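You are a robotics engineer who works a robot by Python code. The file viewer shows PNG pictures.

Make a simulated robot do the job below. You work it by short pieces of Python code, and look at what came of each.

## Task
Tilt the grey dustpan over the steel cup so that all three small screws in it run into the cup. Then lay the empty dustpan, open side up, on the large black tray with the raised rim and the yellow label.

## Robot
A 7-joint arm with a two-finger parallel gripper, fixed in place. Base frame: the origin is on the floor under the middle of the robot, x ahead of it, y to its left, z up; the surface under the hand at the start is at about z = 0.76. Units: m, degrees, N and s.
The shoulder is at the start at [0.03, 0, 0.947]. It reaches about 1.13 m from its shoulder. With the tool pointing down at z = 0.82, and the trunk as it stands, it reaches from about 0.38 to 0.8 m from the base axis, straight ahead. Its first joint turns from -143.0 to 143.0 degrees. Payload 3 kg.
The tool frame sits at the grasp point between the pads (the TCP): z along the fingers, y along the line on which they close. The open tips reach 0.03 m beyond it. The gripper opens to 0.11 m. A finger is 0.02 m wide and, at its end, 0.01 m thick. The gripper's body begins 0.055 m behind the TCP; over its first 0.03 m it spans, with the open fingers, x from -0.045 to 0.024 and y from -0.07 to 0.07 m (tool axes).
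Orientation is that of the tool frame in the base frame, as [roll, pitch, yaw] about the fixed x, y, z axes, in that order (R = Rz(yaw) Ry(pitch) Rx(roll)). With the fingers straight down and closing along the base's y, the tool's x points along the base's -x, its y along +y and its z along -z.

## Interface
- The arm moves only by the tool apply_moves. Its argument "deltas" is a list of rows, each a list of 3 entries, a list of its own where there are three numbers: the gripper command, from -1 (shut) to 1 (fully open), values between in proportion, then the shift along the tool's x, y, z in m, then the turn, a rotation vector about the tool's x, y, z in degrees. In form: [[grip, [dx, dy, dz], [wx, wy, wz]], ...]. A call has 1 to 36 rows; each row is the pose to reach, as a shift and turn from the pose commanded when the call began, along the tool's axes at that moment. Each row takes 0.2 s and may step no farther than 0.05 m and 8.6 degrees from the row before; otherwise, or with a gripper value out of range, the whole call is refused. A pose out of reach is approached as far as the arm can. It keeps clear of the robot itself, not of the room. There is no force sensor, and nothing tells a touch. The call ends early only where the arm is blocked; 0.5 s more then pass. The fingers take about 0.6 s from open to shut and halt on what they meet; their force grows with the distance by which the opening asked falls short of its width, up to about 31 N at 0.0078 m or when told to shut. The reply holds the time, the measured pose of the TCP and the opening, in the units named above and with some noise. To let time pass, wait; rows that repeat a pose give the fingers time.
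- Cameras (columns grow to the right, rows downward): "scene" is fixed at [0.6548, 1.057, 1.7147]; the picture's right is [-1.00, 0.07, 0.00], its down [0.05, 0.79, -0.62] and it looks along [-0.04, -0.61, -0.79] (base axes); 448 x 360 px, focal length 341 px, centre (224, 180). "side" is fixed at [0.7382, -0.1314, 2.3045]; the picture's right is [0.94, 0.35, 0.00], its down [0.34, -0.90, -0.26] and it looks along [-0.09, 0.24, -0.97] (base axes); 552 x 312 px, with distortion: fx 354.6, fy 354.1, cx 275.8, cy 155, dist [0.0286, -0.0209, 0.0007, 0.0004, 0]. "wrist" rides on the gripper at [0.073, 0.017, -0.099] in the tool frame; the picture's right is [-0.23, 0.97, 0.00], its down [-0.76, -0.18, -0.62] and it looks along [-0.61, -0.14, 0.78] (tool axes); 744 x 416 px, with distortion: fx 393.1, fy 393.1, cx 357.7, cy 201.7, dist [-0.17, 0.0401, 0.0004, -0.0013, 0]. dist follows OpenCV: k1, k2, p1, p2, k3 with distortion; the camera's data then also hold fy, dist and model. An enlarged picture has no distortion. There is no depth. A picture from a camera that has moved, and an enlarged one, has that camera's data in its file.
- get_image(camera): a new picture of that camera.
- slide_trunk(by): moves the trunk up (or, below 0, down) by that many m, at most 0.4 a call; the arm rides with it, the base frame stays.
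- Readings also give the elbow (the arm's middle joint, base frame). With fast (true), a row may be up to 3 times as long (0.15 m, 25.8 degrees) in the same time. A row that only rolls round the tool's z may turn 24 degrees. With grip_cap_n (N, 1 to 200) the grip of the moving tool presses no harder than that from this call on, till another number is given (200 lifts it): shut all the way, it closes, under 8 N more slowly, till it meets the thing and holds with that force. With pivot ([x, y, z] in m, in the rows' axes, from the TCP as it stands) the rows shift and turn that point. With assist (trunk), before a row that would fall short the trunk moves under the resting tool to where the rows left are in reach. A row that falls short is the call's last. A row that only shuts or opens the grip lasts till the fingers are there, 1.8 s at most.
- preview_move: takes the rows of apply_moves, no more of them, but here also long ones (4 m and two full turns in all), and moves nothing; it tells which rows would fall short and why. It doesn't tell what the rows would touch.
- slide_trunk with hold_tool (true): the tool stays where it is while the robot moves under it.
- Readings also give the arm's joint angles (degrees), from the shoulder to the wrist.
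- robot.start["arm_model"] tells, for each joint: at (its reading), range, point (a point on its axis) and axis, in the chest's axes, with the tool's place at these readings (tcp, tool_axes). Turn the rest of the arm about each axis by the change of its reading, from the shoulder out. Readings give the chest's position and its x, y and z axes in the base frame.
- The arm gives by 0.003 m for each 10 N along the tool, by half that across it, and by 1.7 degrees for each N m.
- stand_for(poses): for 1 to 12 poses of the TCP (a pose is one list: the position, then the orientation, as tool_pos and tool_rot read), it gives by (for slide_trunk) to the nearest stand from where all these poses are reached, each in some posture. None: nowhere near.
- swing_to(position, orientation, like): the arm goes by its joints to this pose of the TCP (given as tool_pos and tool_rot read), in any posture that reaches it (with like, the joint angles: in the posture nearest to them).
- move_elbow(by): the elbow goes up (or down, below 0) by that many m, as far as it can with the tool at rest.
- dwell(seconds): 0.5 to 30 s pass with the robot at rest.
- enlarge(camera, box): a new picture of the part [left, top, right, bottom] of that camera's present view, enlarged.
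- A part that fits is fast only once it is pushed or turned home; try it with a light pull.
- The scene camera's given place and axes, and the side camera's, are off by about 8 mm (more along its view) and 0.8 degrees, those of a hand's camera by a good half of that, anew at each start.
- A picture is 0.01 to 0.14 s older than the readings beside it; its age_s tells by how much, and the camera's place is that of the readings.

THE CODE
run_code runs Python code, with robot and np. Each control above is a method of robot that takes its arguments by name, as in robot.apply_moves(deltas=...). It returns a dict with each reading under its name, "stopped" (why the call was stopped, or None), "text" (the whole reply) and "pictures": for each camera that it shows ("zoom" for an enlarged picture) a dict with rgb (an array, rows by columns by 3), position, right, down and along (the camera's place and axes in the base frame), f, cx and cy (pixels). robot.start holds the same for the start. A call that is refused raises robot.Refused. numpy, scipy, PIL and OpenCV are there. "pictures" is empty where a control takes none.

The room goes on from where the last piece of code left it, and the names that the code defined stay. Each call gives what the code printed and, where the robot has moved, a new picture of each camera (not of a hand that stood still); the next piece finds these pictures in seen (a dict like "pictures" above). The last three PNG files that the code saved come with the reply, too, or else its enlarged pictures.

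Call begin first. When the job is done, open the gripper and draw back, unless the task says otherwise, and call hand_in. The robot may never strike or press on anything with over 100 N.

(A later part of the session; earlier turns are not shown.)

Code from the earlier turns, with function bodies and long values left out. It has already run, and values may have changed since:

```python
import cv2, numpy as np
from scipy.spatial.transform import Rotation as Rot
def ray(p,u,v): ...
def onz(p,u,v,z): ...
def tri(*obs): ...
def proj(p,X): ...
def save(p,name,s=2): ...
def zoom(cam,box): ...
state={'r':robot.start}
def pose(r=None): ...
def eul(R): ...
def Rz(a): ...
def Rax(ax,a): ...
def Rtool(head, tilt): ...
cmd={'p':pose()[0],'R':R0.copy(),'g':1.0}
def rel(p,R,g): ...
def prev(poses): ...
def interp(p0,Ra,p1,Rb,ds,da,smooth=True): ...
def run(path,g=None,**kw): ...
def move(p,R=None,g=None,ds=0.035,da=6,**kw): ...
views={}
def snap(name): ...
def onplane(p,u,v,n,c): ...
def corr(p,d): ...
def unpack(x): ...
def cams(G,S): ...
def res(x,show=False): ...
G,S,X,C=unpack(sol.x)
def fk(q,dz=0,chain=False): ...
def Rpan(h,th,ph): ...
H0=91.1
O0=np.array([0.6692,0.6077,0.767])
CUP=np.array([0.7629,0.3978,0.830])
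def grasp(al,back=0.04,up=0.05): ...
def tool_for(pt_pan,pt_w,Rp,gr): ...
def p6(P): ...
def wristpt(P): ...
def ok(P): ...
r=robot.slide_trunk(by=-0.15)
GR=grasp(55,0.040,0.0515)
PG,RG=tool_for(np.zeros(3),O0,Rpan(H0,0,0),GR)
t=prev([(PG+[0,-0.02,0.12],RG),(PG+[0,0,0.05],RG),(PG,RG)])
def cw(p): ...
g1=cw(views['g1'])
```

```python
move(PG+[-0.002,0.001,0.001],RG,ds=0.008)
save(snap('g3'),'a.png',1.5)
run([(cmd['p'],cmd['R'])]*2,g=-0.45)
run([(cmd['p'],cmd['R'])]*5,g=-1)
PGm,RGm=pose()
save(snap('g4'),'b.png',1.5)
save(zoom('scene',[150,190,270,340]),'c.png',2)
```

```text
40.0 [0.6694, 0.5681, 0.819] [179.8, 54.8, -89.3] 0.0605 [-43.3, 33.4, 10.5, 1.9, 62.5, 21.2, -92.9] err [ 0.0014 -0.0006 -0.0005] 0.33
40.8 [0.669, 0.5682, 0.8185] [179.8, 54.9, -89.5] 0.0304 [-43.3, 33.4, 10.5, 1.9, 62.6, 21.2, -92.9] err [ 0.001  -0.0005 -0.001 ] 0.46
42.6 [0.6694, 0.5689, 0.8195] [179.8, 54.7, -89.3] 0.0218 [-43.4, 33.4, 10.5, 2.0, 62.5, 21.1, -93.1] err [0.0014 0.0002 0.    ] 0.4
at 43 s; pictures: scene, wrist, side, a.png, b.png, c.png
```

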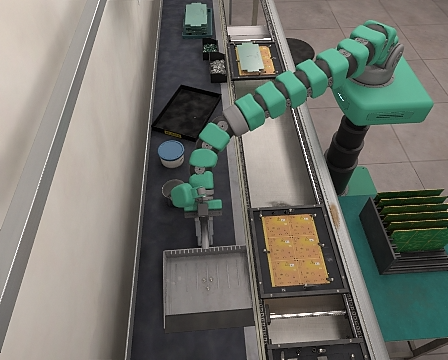

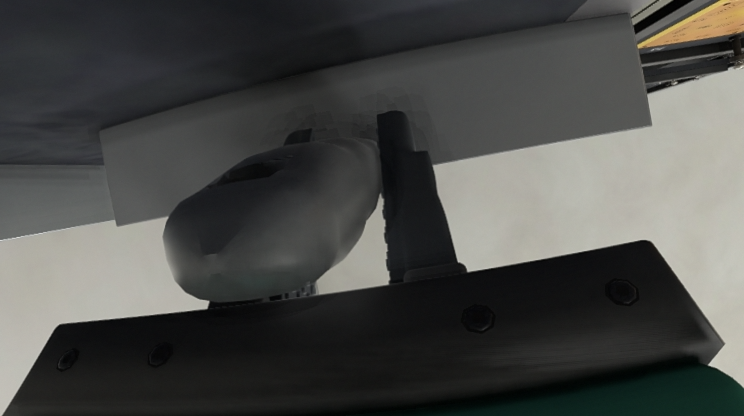

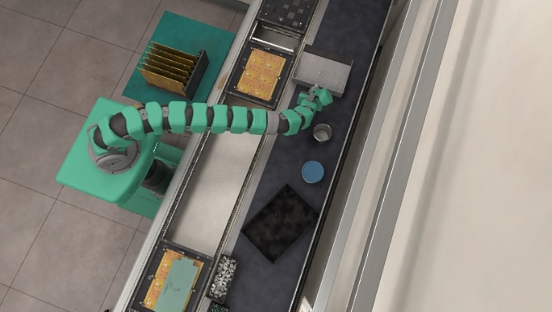

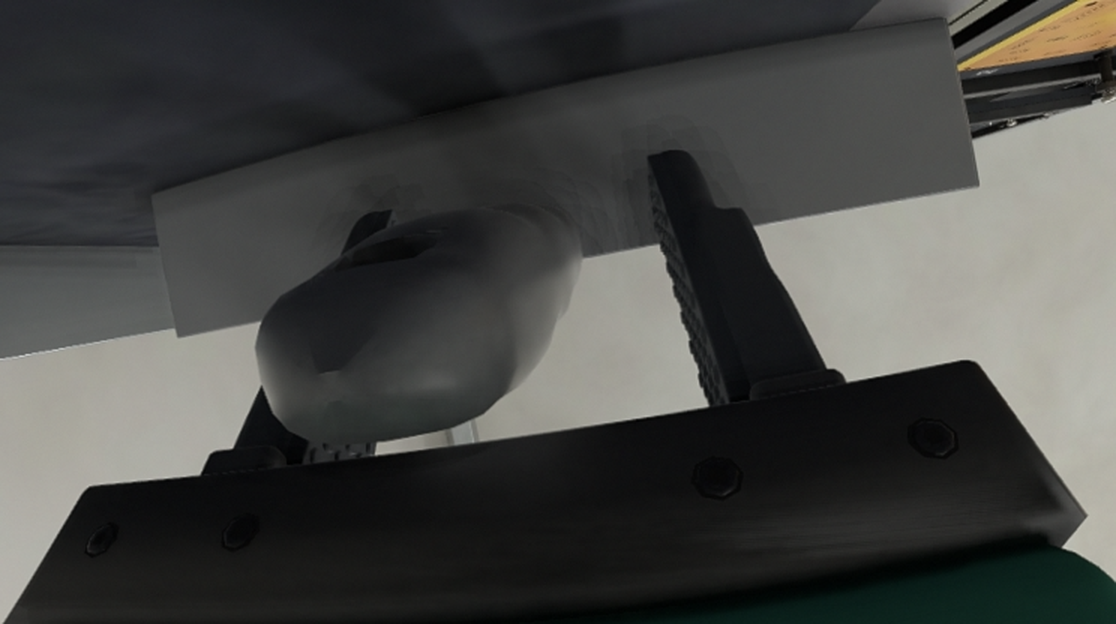

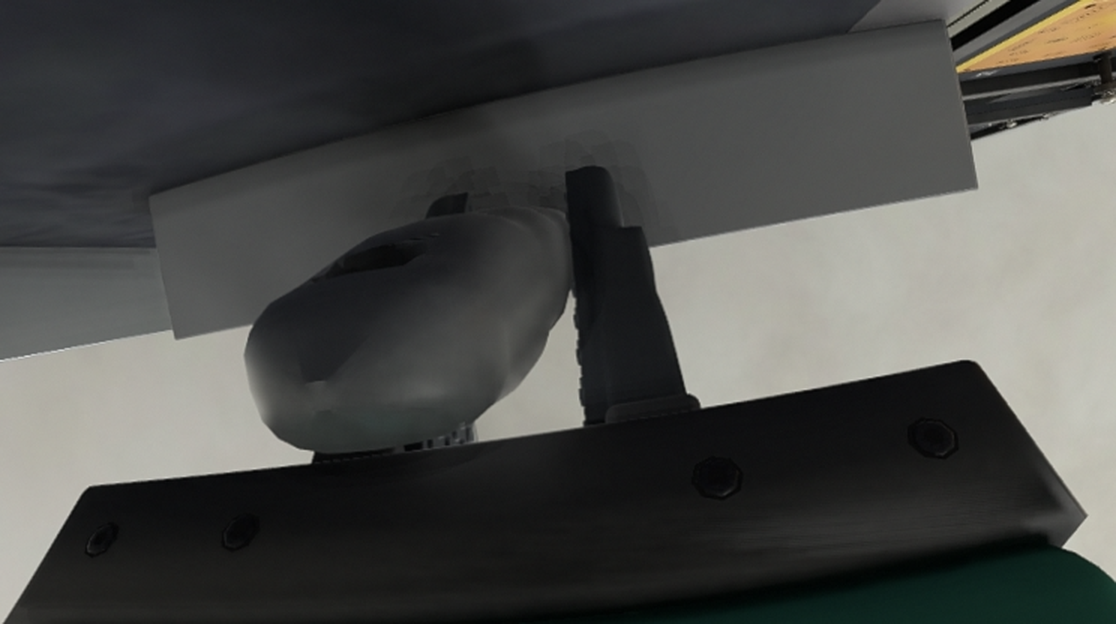

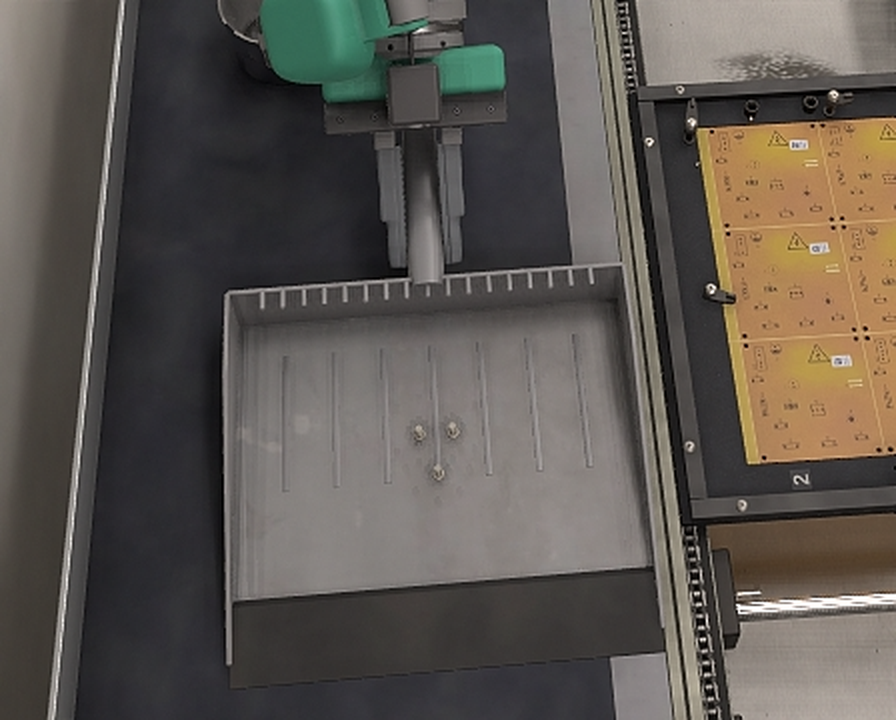

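```python
move(cmd['p']+[0.004,0,0.03],ds=0.006)
robot.dwell(seconds=1.0)
save(snap('g5'),'b.png',1.5)
save(zoom('scene',[150,190,270,340]),'c.png',2)
```

```text
44.6 [0.6739, 0.5684, 0.8469] [179.7, 54.9, -89.3] 0.0214 [-43.0, 32.3, 10.5, 2.4, 60.9, 21.5, -91.8] err [ 0.0019 -0.0003 -0.0026] 0.25
at 46 s; pictures: scene, wrist, side, b.png, c.png
```

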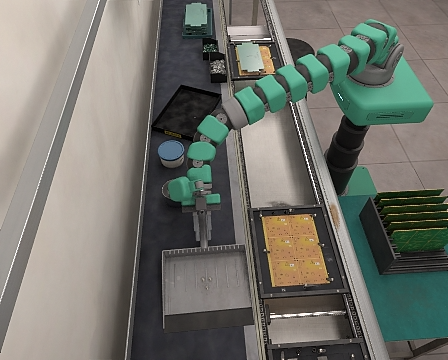

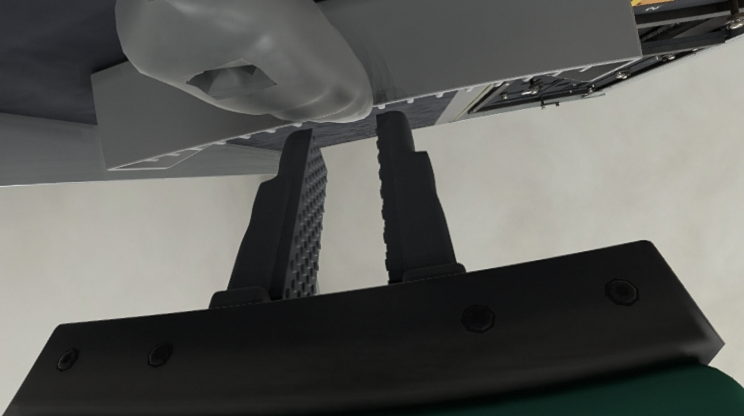

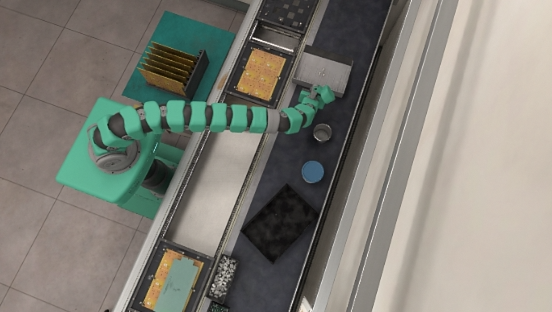

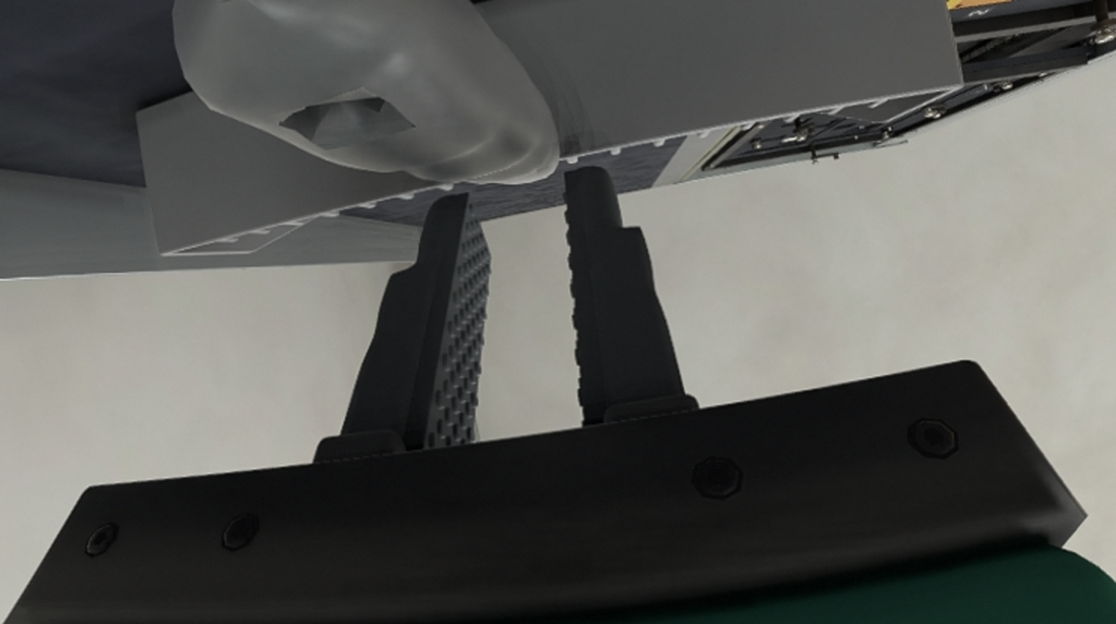

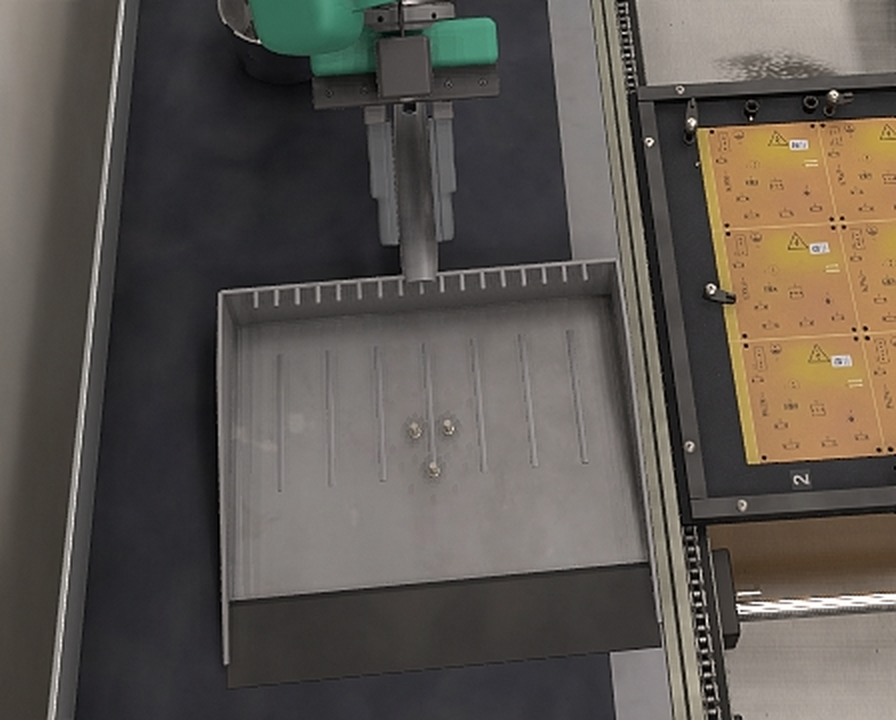

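```python
r=robot.dwell(seconds=1.0);print(r['text'])
save(zoom('wrist',[250,60,450,180]),'a.png',1.5)
save(zoom('scene',[180,200,230,260]),'b.png',2)
save(zoom('side',[280,35,360,115]),'c.png',2)
```

```text
time_s: 46.6
tool_pos: [0.674, 0.5684, 0.8469]
tool_rot: [179.7, 54.9, -89.2]
width: 0.0214
joint angles: [-43.0, 32.3, 10.5, 2.4, 60.9, 21.5, -91.9]
elbow: [0.482, 0.2612, 1.073]
trunk travel left (down, up): [-0.335, 0.155]
chest position: [0.0004, -0.0001, 1.0429]
chest axes: [[1.0, 0.0, -0.0008], [0.0, 1.0, -0.0001], [0.0008, 0.0001, 1.0]]
at 47 s; pictures: scene, wrist, side, a.png, b.png, c.png
```

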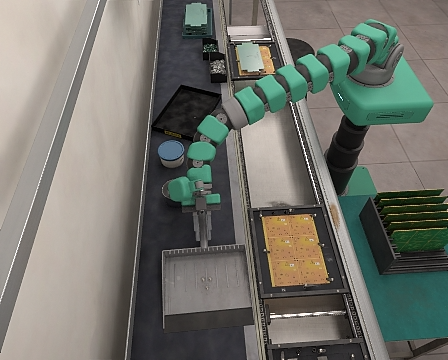

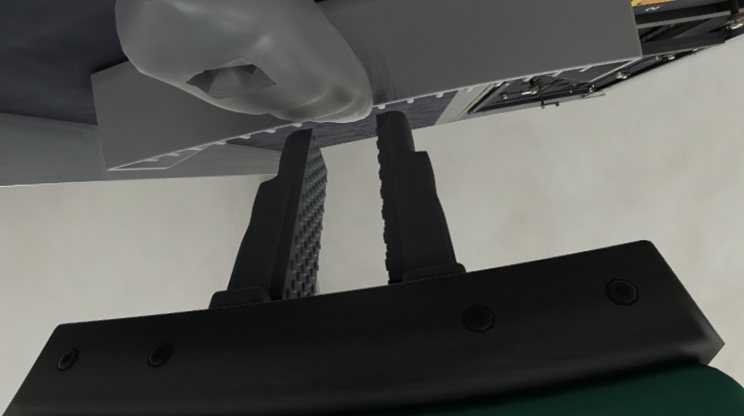

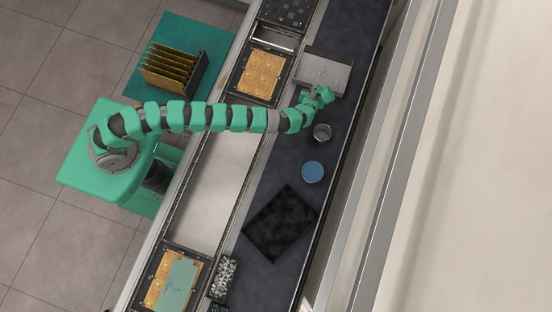

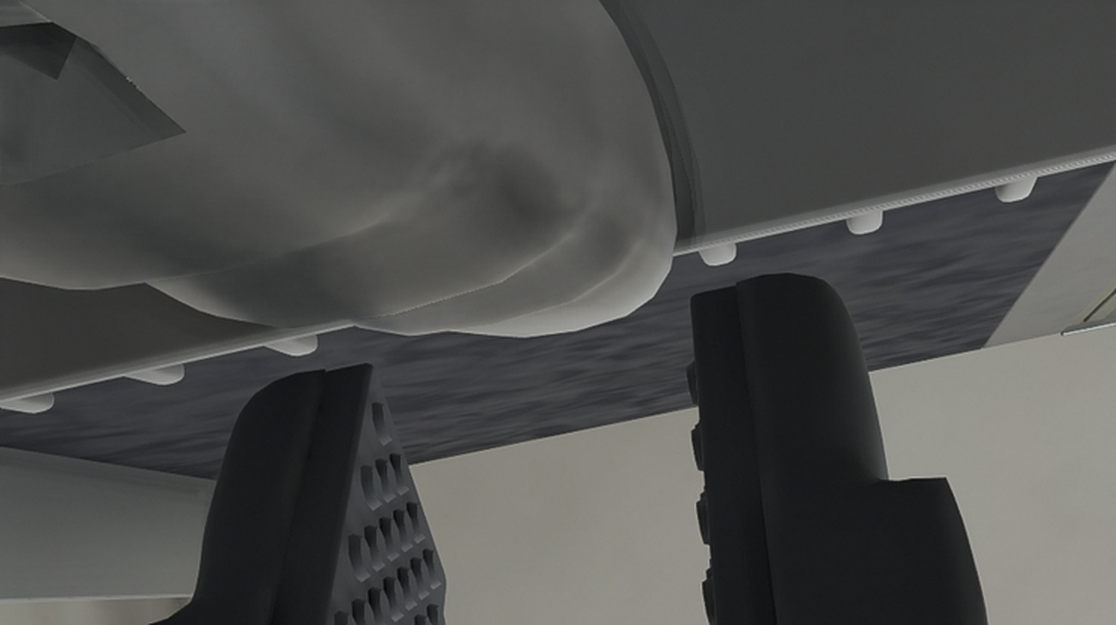

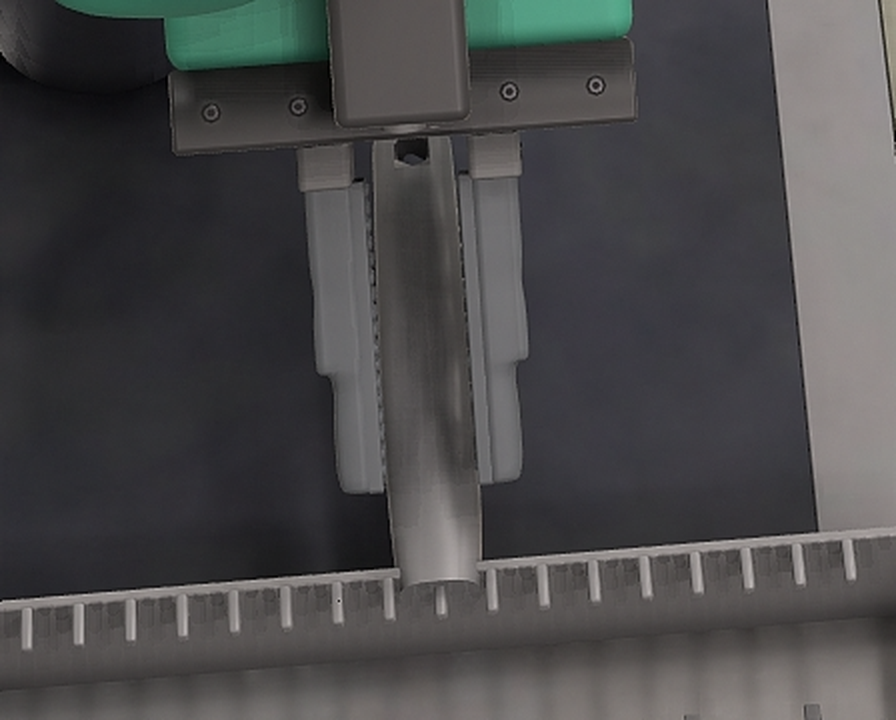

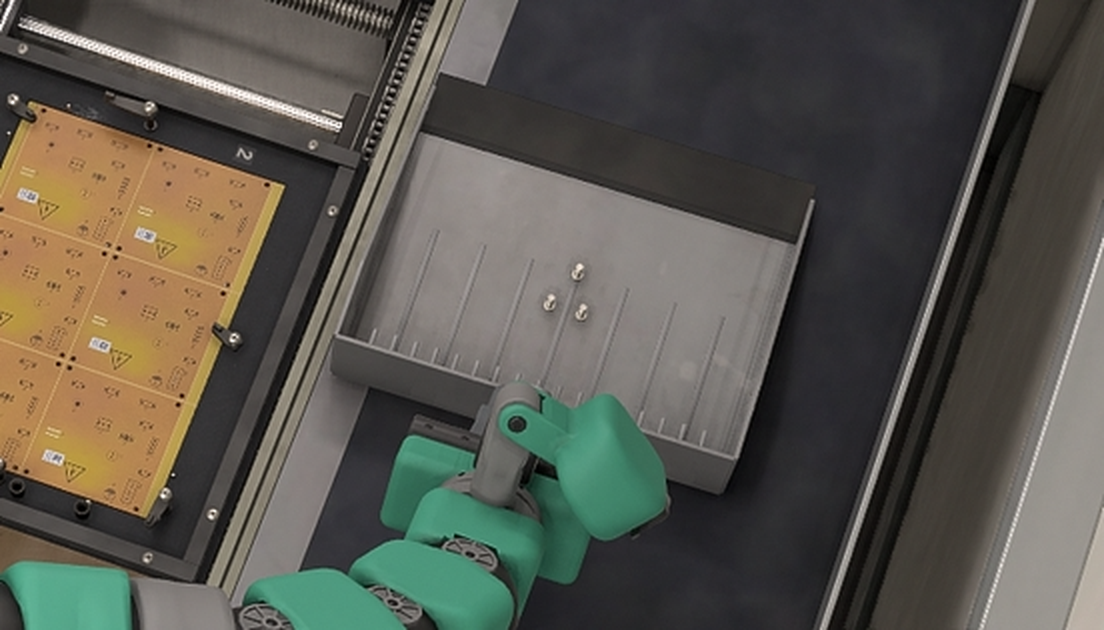

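```python
print(cmd)
g4=cw(views['g4']);g5=cw(seen['wrist'])
for nm,p,L in (('g4',g4,[(174/1.5,339/1.5),(977/1.5,189/1.5),(150/1.5,196/1.5),(944/1.5,19/1.5)]),('g5',g5,[(160/1.5,254/1.5),(963/1.5,84/1.5),(136/1.5,110/1.5)])):
    for uv in L: print(nm,onplane(p,*uv,[-0.019,1,0],0.6077-0.019*0.6692))
zs=corr(zoom('scene',[150,190,270,340]),G['scene'])
print(proj(zs,[X['farTop'],X['nearTop'],X['lipFar'],X['lipNear']])*2)
```

```text
{'p': array([0.672 , 0.5687, 0.8495]), 'R': array([[ 0.011 , -0.9998, -0.0157],
       [-0.5735, -0.0192,  0.819 ],
       [-0.8192, -0.    , -0.5736]]), 'g': -1}
g4 [0.7906 0.61   0.8156]
g4 [0.5466 0.6054 0.816 ]
g4 [0.7894 0.61   0.7686]
g4 [0.5465 0.6054 0.7686]
g5 [0.7945 0.6101 0.8157]
g5 [0.5501 0.6054 0.8145]
g5 [0.7949 0.6101 0.7674]
[[225.9039 291.9192]
 [623.7994 264.5168]
 [229.7585 688.1573]
 [666.3747 651.0765]]
at 47 s; pictures: 258_zoom.png
```

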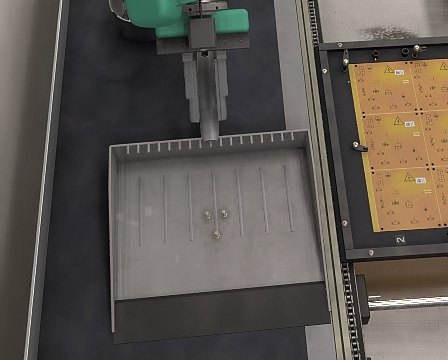

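```python
run([(cmd['p'],cmd['R'])]*3,g=-0.2)
move(cmd['p']+[0,0,0.02],ds=0.01)
run([(cmd['p'],cmd['R'])]*1,g=-1)
run([(cmd['p'],cmd['R'])]*3,g=-1)
save(snap('g6'),'a.png',1.5)
run([(cmd['p'],cmd['R'])]*3,g=0)
```

```text
47.8 [0.6736, 0.5676, 0.8499] [179.6, 55.0, -89.3] 0.0444 [-43.1, 32.2, 10.5, 2.4, 60.9, 21.5, -91.9] err [ 0.0016 -0.0011  0.0004] 0.24
49.1 [0.673, 0.5695, 0.867] [179.6, 55.0, -89.3] 0.0444 [-43.1, 31.3, 10.5, 3.0, 59.7, 21.5, -91.5] err [ 0.001   0.0008 -0.0025] 0.24
49.7 [0.6734, 0.5696, 0.8671] [179.5, 54.9, -89.3] 0.0 [-43.0, 31.3, 10.5, 2.9, 59.6, 21.5, -91.1] err [ 0.0014  0.0009 -0.0024] 0.3
50.3 [0.6734, 0.5695, 0.8671] [179.5, 54.9, -89.3] 0.0 [-43.0, 31.3, 10.5, 2.9, 59.6, 21.5, -91.1] err [ 0.0014  0.0008 -0.0024] 0.3
51.7 [0.6735, 0.5698, 0.867] [180.0, 55.0, -89.0] 0.0544 [-43.1, 31.3, 10.5, 3.0, 59.6, 21.4, -91.5] err [ 0.0015  0.0011 -0.0025] 0.1
at 52 s; pictures: scene, wrist, side, a.png
```

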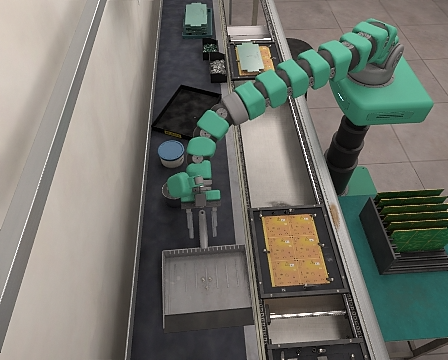

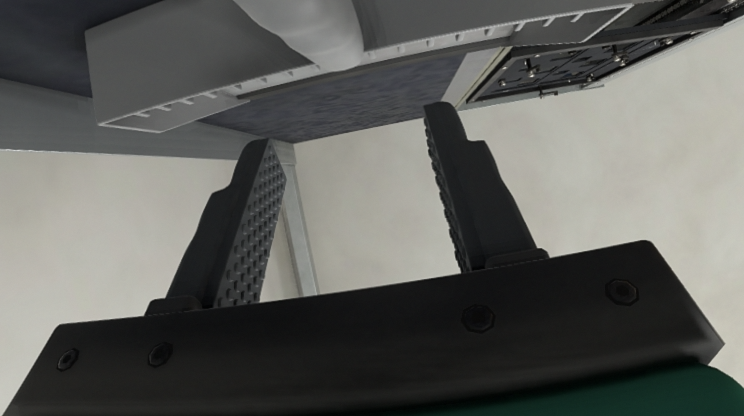

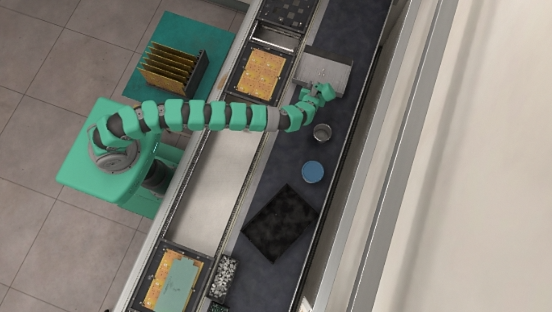

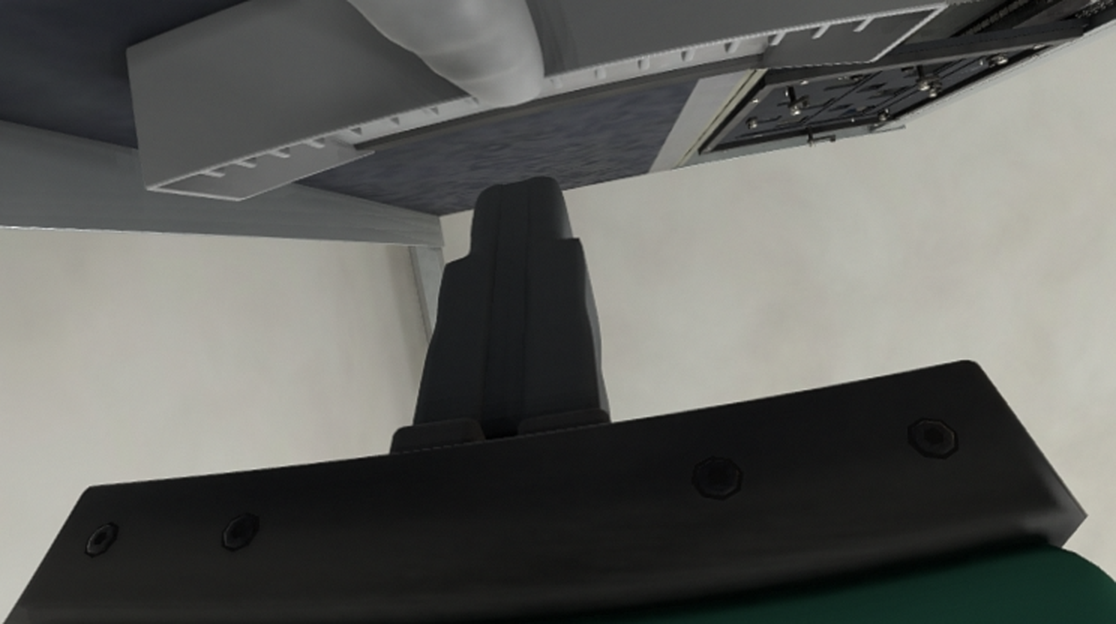

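```python
old=[onz(zs,u/2,v/2,z) for u,v,z in ((226,291,.817),(622,264,.817),(231,688,.769),(666,653,.769))]
new=[onz(zs,u/2,v/2,z) for u,v,z in ((219,290,.817),(616,259,.817),(227,688,.769),(661,648,.769))]
for a_,b_ in zip(old,new): print(a_,b_-a_)
O1=O0+(new[0]+new[1]-old[0]-old[1])/2
dh=np.degrees(np.arctan2(*(new[0]-new[1])[1::-1])-np.arctan2(*(old[0]-old[1])[1::-1]));print(O1,dh)
H1=H0+dh
PG,RG=tool_for(np.zeros(3),O1,Rpan(H1,0,0),GR);print(PG,eul(RG))
move(PG+[-0.0015,0.0,0.0005],RG,ds=0.012)
save(snap('g7'),'a.png',1.5)
run([(cmd['p'],cmd['R'])]*1,g=-1)
r=robot.dwell(seconds=1.0);print(r['width'])
save(snap('g8'),'b.png',1.5)
move(cmd['p']+[0,0,0.01],ds=0.004)
save(snap('g9'),'c.png',1.5)
```

```text
[0.79   0.6085 0.817 ] [ 0.0043 -0.0009  0.    ]
[0.5494 0.6056 0.817 ] [ 0.0033 -0.0036  0.    ]
[0.7844 0.8227 0.769 ] [ 0.0022 -0.0001  0.    ]
[0.5445 0.8196 0.769 ] [ 0.0025 -0.0028  0.    ]
[0.673  0.6054 0.767 ] 0.6281705566584233
[0.6742 0.5655 0.8185] [180.      55.     -88.2718]
53.7 [0.6729, 0.5652, 0.8179] [-179.9, 55.1, -88.5] 0.0544 [-38.1, 33.7, 7.2, 1.6, 61.8, 20.9, -92.6] err [ 0.0002 -0.0003 -0.0011] 0.33
54.7 [0.6728, 0.5649, 0.8178] [179.9, 55.0, -88.3] 0.0215 [-38.0, 33.8, 7.2, 1.5, 61.8, 21.0, -92.5] err [ 0.0001 -0.0006 -0.0012] 0.08
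0.0215
57.1 [0.6733, 0.5657, 0.8278] [-180.0, 55.1, -88.3] 0.0215 [-38.2, 33.1, 7.3, 2.2, 61.7, 20.9, -93.4] err [ 0.0006  0.0002 -0.0012] 0.1
at 57 s; pictures: scene, wrist, side, a.png, b.png, c.png
```

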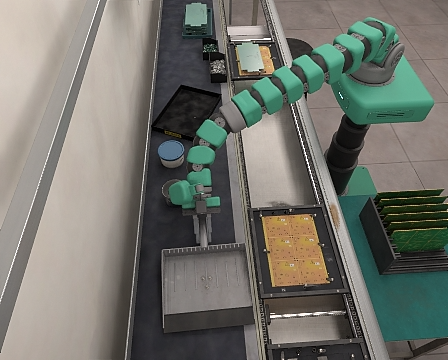

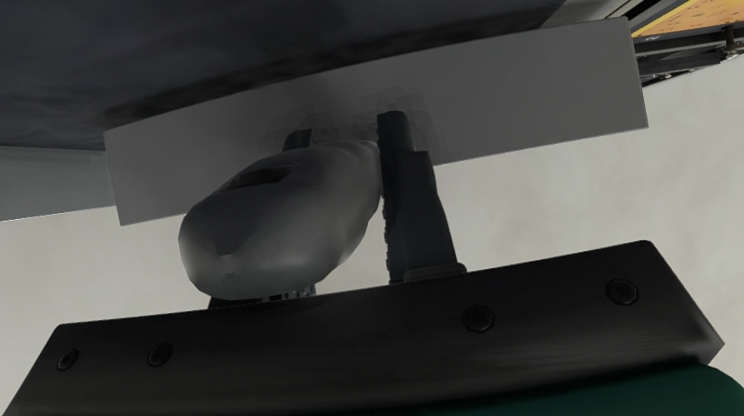

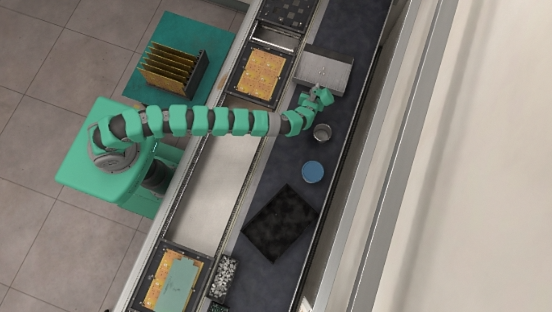

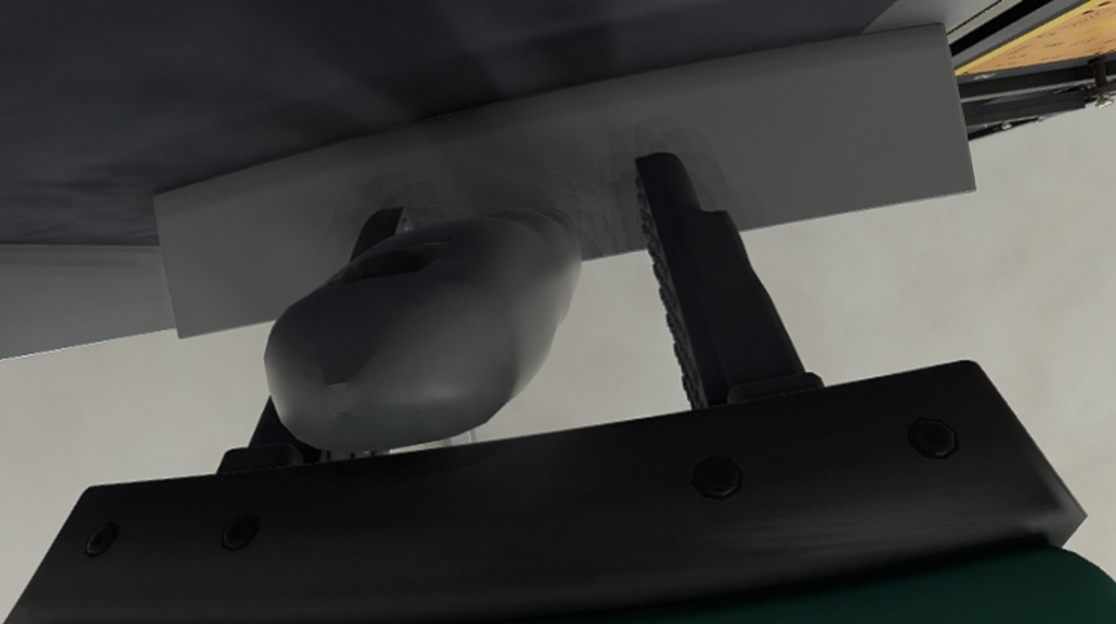

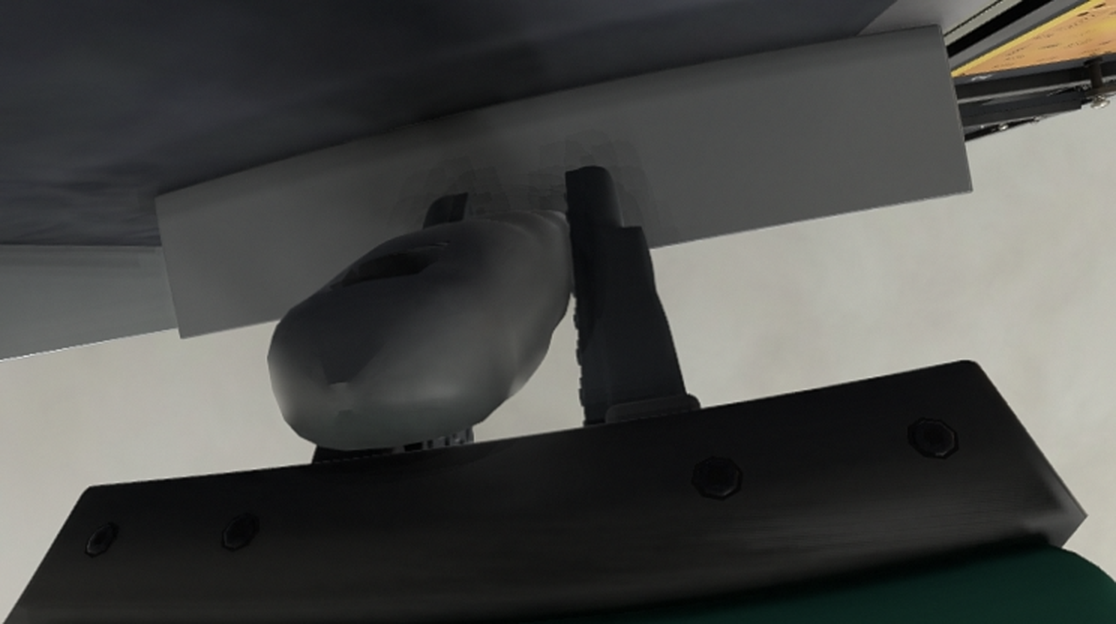

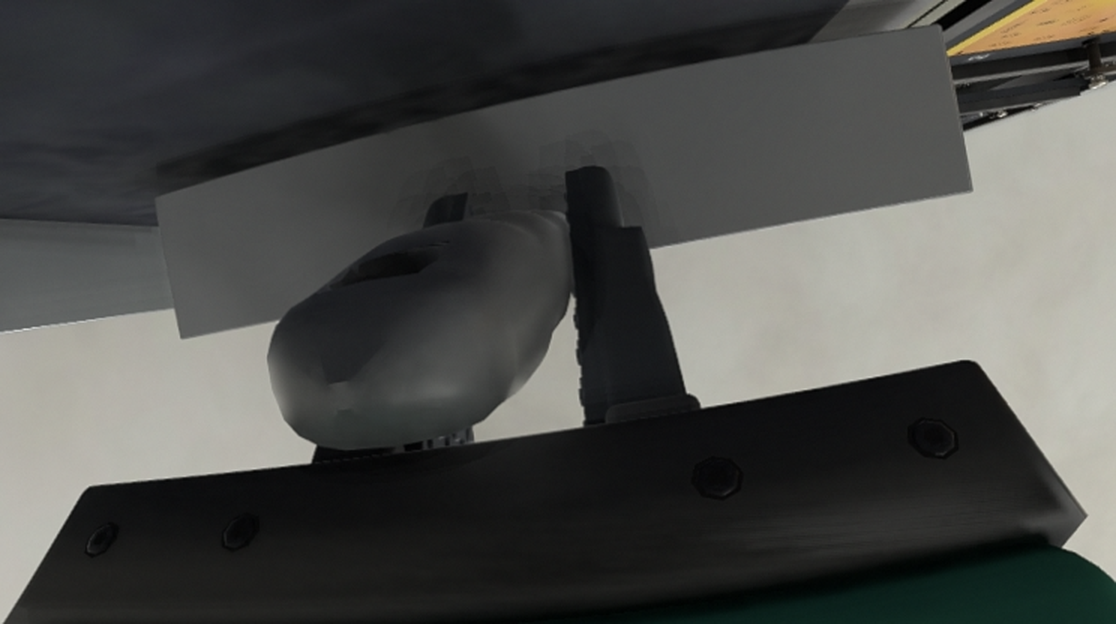

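```python
move(cmd['p']+[0,0,0.02],ds=0.005)
r=robot.dwell(seconds=4.0);print(r['width']);state['r']=r
save(snap('g10'),'a.png',1.5)
zz=corr(zoom('scene',[150,190,270,340]),G['scene']);save(zz,'b.png',2)
# grasp transform: tool pose in the pan frame
Rp1=Rpan(H1,0,0)
GRm=(Rp1.T@(np.array([0.6728,0.5649,0.8178])-O1),Rp1.T@Rot.from_euler('xyz',[179.9,55.0,-88.3],degrees=True).as_matrix())
print(GRm)
def panpose(P=None):
    p,R=P or pose()
    Rp=R@GRm[1].T;return p-Rp@GRm[0],Rp
KP=np.array([[0,-.121,.05],[0,.121,.05],[.213,-.1205,.002],[.213,.1205,.002]])
o,Rp=panpose();print(proj(zz,o+KP@Rp.T)*2)
```

```text
58.8 [0.6744, 0.5652, 0.847] [-179.8, 55.0, -88.3] 0.0215 [-38.2, 32.2, 7.3, 2.8, 60.8, 20.9, -93.0] err [ 0.0017 -0.0003 -0.002 ] 0.22
0.0215
(array([-0.0405,  0.0014,  0.0508]), array([[-0.5736, -0.0009,  0.8192],
       [ 0.0003,  1.    ,  0.0013],
       [-0.8192,  0.001 , -0.5736]]))
[[209.2051 269.8396]
 [616.6657 237.7811]
 [213.1454 672.8499]
 [660.8049 631.413 ]]
at 63 s; pictures: scene, wrist, side, a.png, b.png
```

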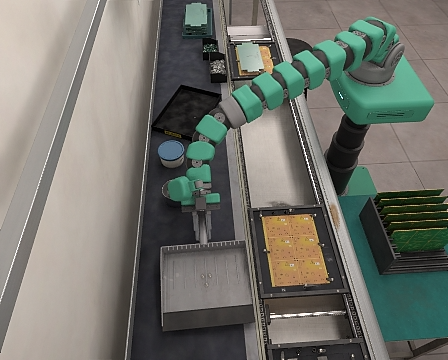

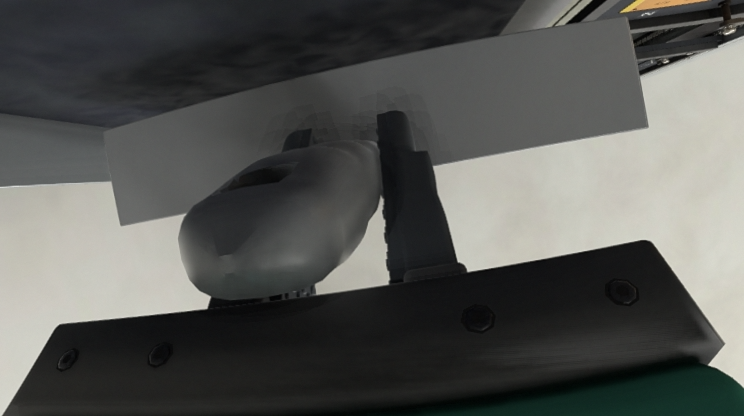

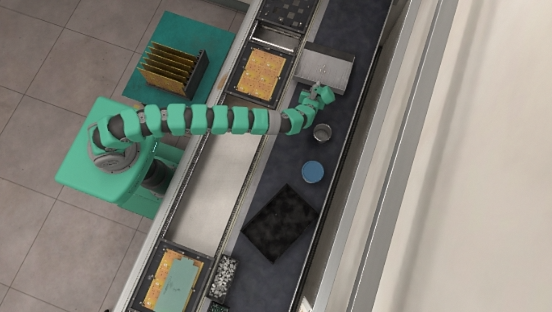

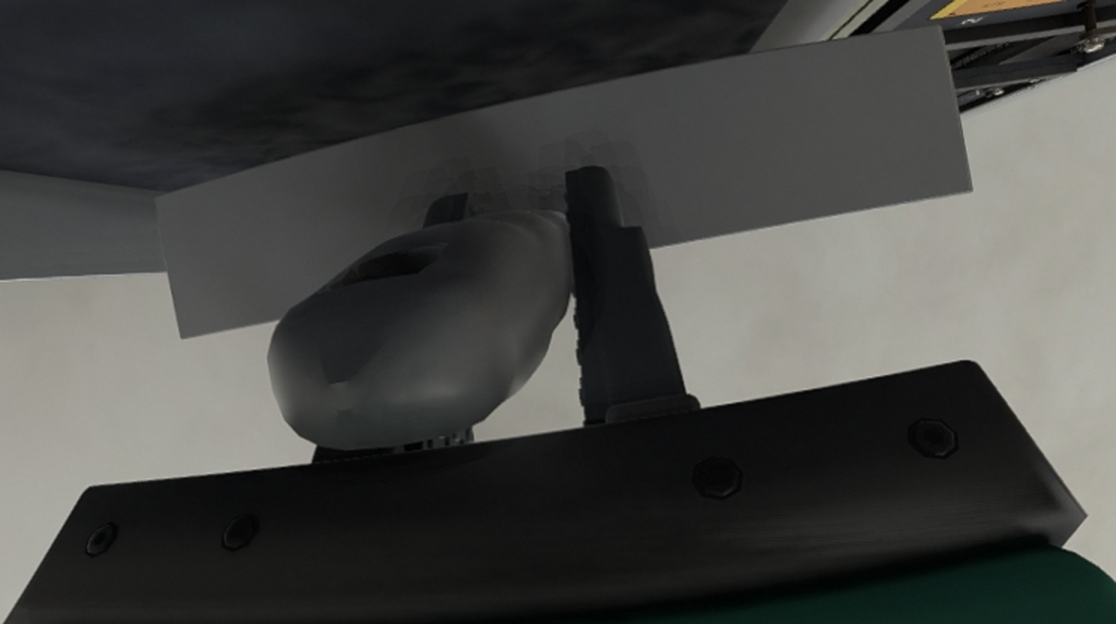

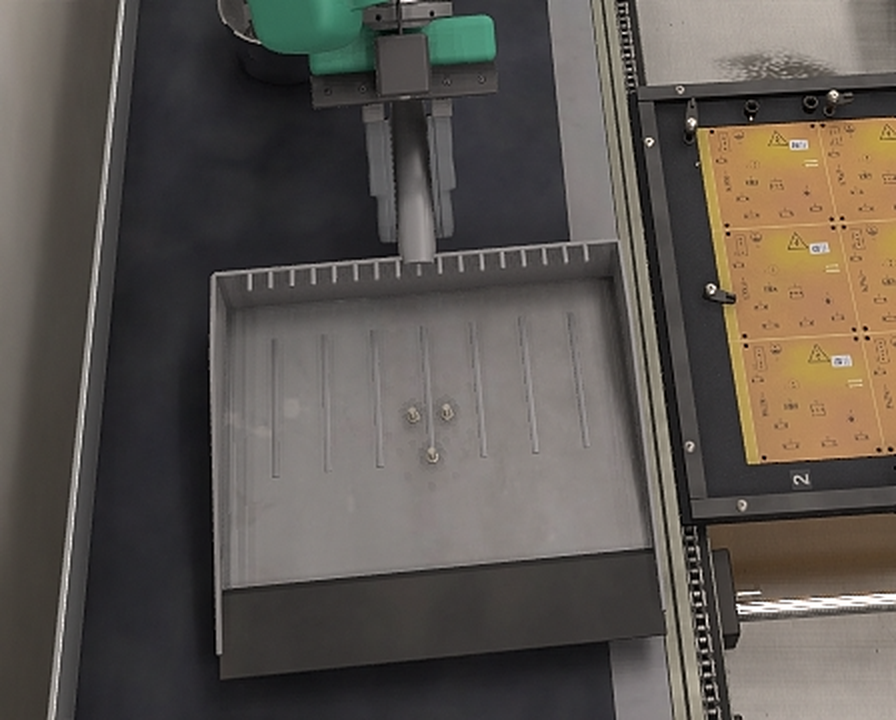

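```python
p_before=pose()[0]
r=robot.slide_trunk(by=0.15);state['r']=r;print(r['text'])
cmd['p'],cmd['R']=pose()
COR=np.array([0.213,-0.118,0.002])
def pourpose(h,th,ph,off=(-0.012,-0.014),dz=0.012):
    return tool_for(COR,CUP+Rz(h)@np.array([off[0],off[1],dz]),Rpan(h,th,ph),GRm)
seq=[pourpose(65,-4,0,dz=0.09),pourpose(65,-4,32,dz=0.03),pourpose(65,15,30),pourpose(65,30,25),pourpose(65,45,18),pourpose(70,55,12),pourpose(85,62,8),pourpose(110,68,8)]
print(prev(seq))
for P in seq: print(P[0],wristpt(P))
```

```text
time_s: 65.4
tool_pos: [0.6745, 0.5655, 0.9937]
tool_rot: [-179.8, 55.0, -88.3]
width: 0.0215
joint angles: [-38.6, 32.3, 7.7, 2.7, 60.9, 21.0, -93.1]
elbow: [0.4889, 0.2569, 1.2187]
out of reach, approached as far as the arm can: row 1
trunk travel left (down, up): [-0.49, 0.0]
chest position: [0.0012, -0.0, 1.1967]
chest axes: [[1.0, 0.0, -0.0009], [0.0, 1.0, -0.0001], [0.0009, 0.0001, 1.0]]
every row is in reach
[0.554  0.1992 0.951 ] [0.4836 0.0476 1.0514]
[0.5922 0.1771 0.9467] [0.576  0.0015 1.0301]
[0.6066 0.2164 1.0061] [0.6028 0.0755 1.1409]
[0.6183 0.262  1.0508] [0.6243 0.1624 1.2183]
[0.6304 0.3135 1.0802] [0.646  0.2646 1.2683]
[0.6423 0.3374 1.0913] [0.6637 0.3275 1.2849]
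[0.6594 0.3329 1.0963] [0.6771 0.3542 1.2894]
[0.6873 0.3205 1.1014] [0.6875 0.3662 1.291 ]
at 65 s; pictures: scene, wrist, side
```

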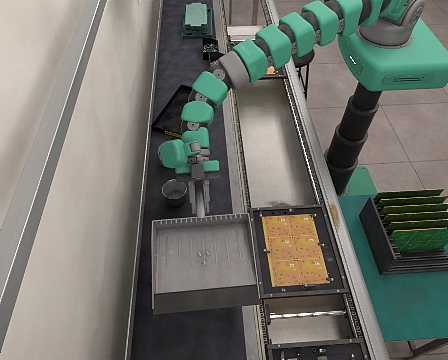

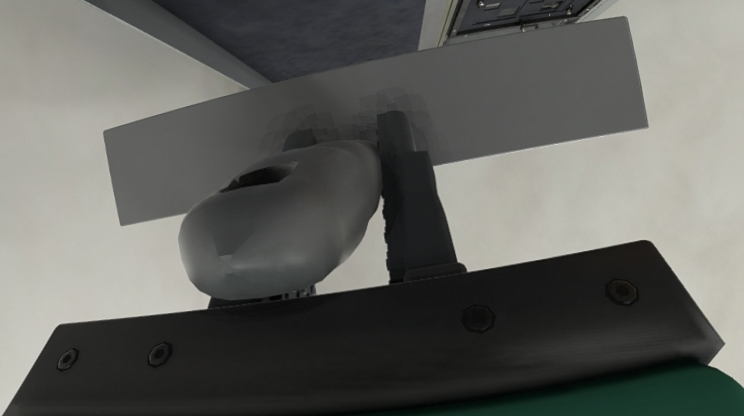

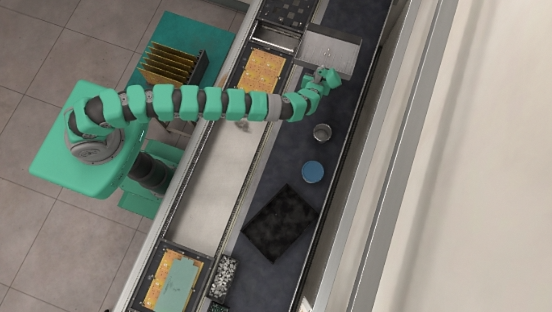

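```python
move(*seq[0],ds=0.02,da=3)
def look(box1=[150,90,300,230],box2=[250,80,350,165]):
    global zs1,zs2
    zs1=corr(zoom('scene',box1),G['scene']);zs2=corr(zoom('side',box2),G['side'])
    save(zs1,'a.png',2);save(zs2,'b.png',2)
    o,Rp=panpose()
    print('scene',(proj(zs1,o+KP@Rp.T)*2).round().tolist());print('side',(proj(zs2,o+KP@Rp.T)*2).round().tolist())
look()
```

```text
71.8 [0.5546, 0.1992, 0.9534] [179.5, 58.9, -115.0] 0.0215 [-19.9, 20.1, 35.1, 27.2, 64.1, 10.2, -173.3] err [0.0006 0.     0.0024] 0.44
scene [[298.0, 126.0], [655.0, 219.0], [156.0, 397.0], [538.0, 513.0]]
side [[476.0, 622.0], [157.0, 315.0], [745.0, 366.0], [435.0, 82.0]]
at 72 s; pictures: scene, wrist, side, a.png, b.png
```

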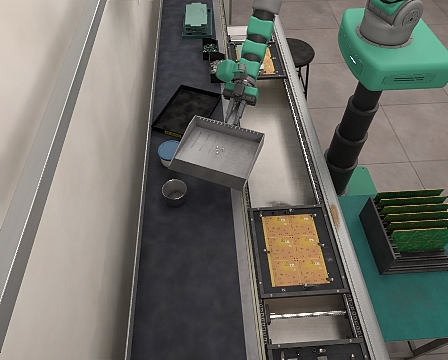

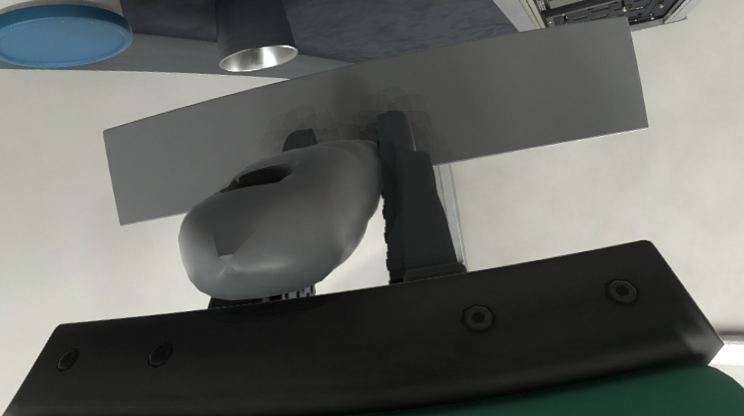

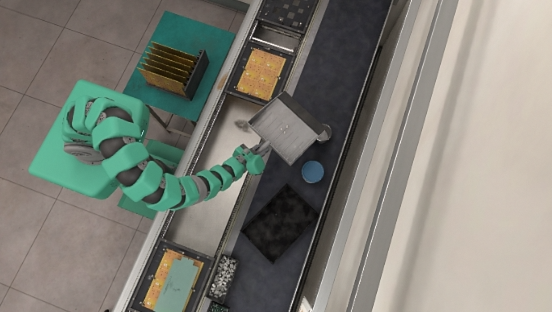

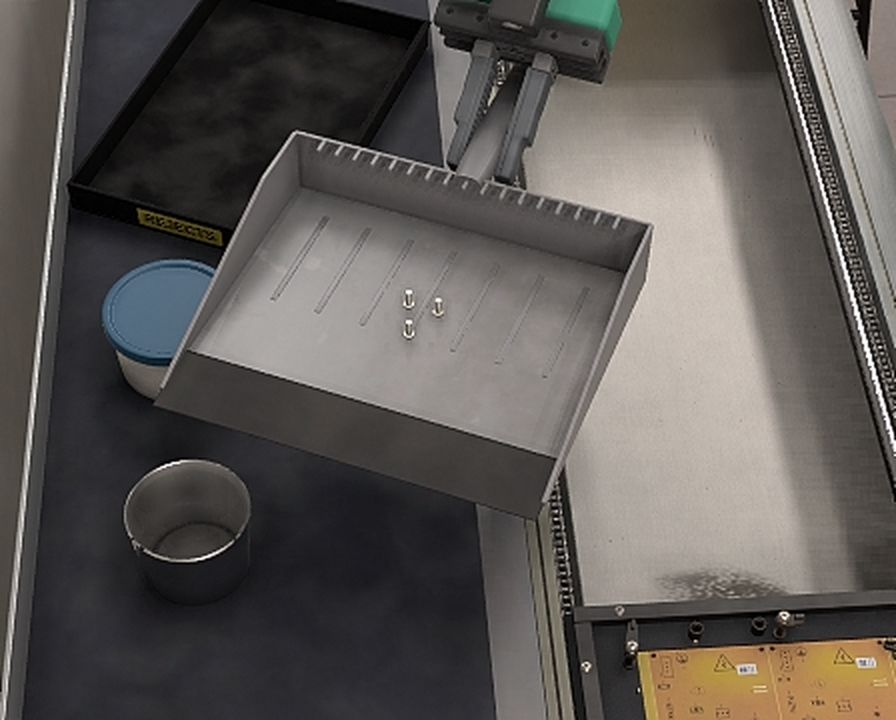

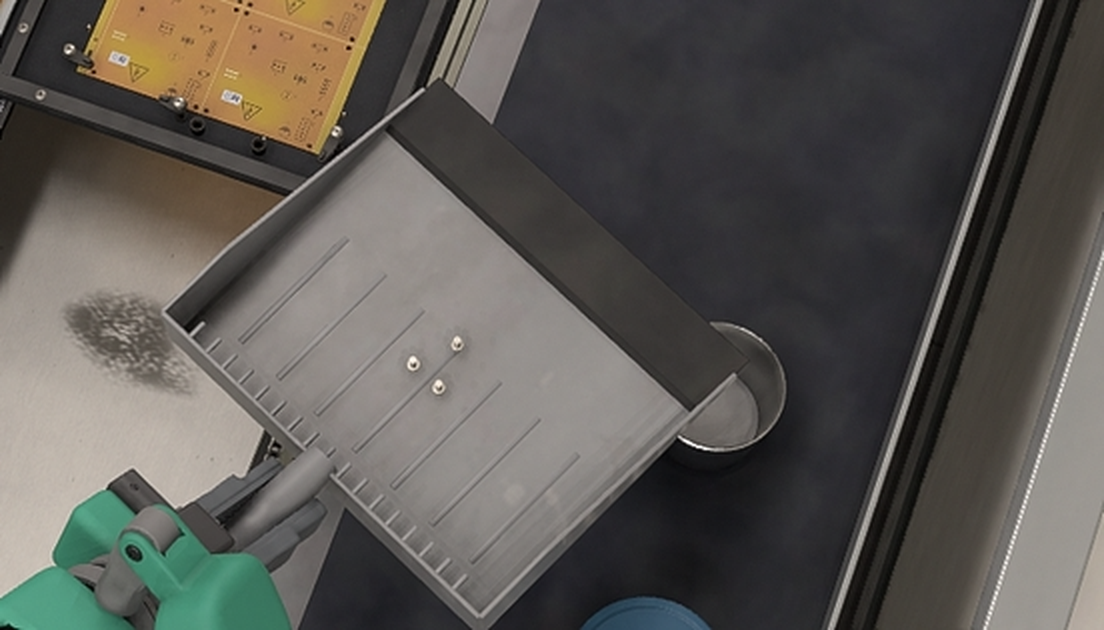

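```python
o,Rp=panpose()
for nm,s_,d_ in (('backR',(295,131),(479,617)),('backL',(654,224),(162,311)),('lipR',(153,404),(748,361)),('lipL',(536,520),(440,77))):
    Xc,e=tri((zs1,s_[0]/2,s_[1]/2),(zs2,d_[0]/2,d_[1]/2));print(nm,Xc,e,Rp.T@(Xc-o))
print(state['r']['elbow'])
r=robot.move_elbow(by=0.1);state['r']=r;print(r['text'])
```

```text
backR [0.6841 0.1884 0.9538] [0.0008, 0.0008] [ 0.0036 -0.1208  0.0486]
backL [0.4642 0.2891 0.9548] [0.0004, 0.0004] [0.0034 0.1211 0.0488]
lipR [0.7732 0.3854 0.9198] [0.0006, 0.0006] [ 0.217  -0.1198 -0.    ]
lipL [0.5546 0.4859 0.9217] [0.0, 0.0] [0.2173 0.1208 0.001 ]
[0.4066, -0.0965, 1.2737]
time_s: 72.2
tool_pos: [0.5544, 0.1994, 0.9534]
tool_rot: [179.5, 58.9, -115.0]
width: 0.0215
joint angles: [-19.9, 20.1, 35.1, 27.2, 64.1, 10.2, -173.3]
elbow: [0.4066, -0.0965, 1.2737]
out of reach, approached as far as the arm can: row 1
trunk travel left (down, up): [-0.49, 0.0]
chest position: [0.0003, 0.0001, 1.1977]
chest axes: [[1.0, 0.0, -0.0007], [0.0, 1.0, -0.0001], [0.0007, 0.0001, 1.0]]
at 72 s; pictures: scene, wrist, side
```

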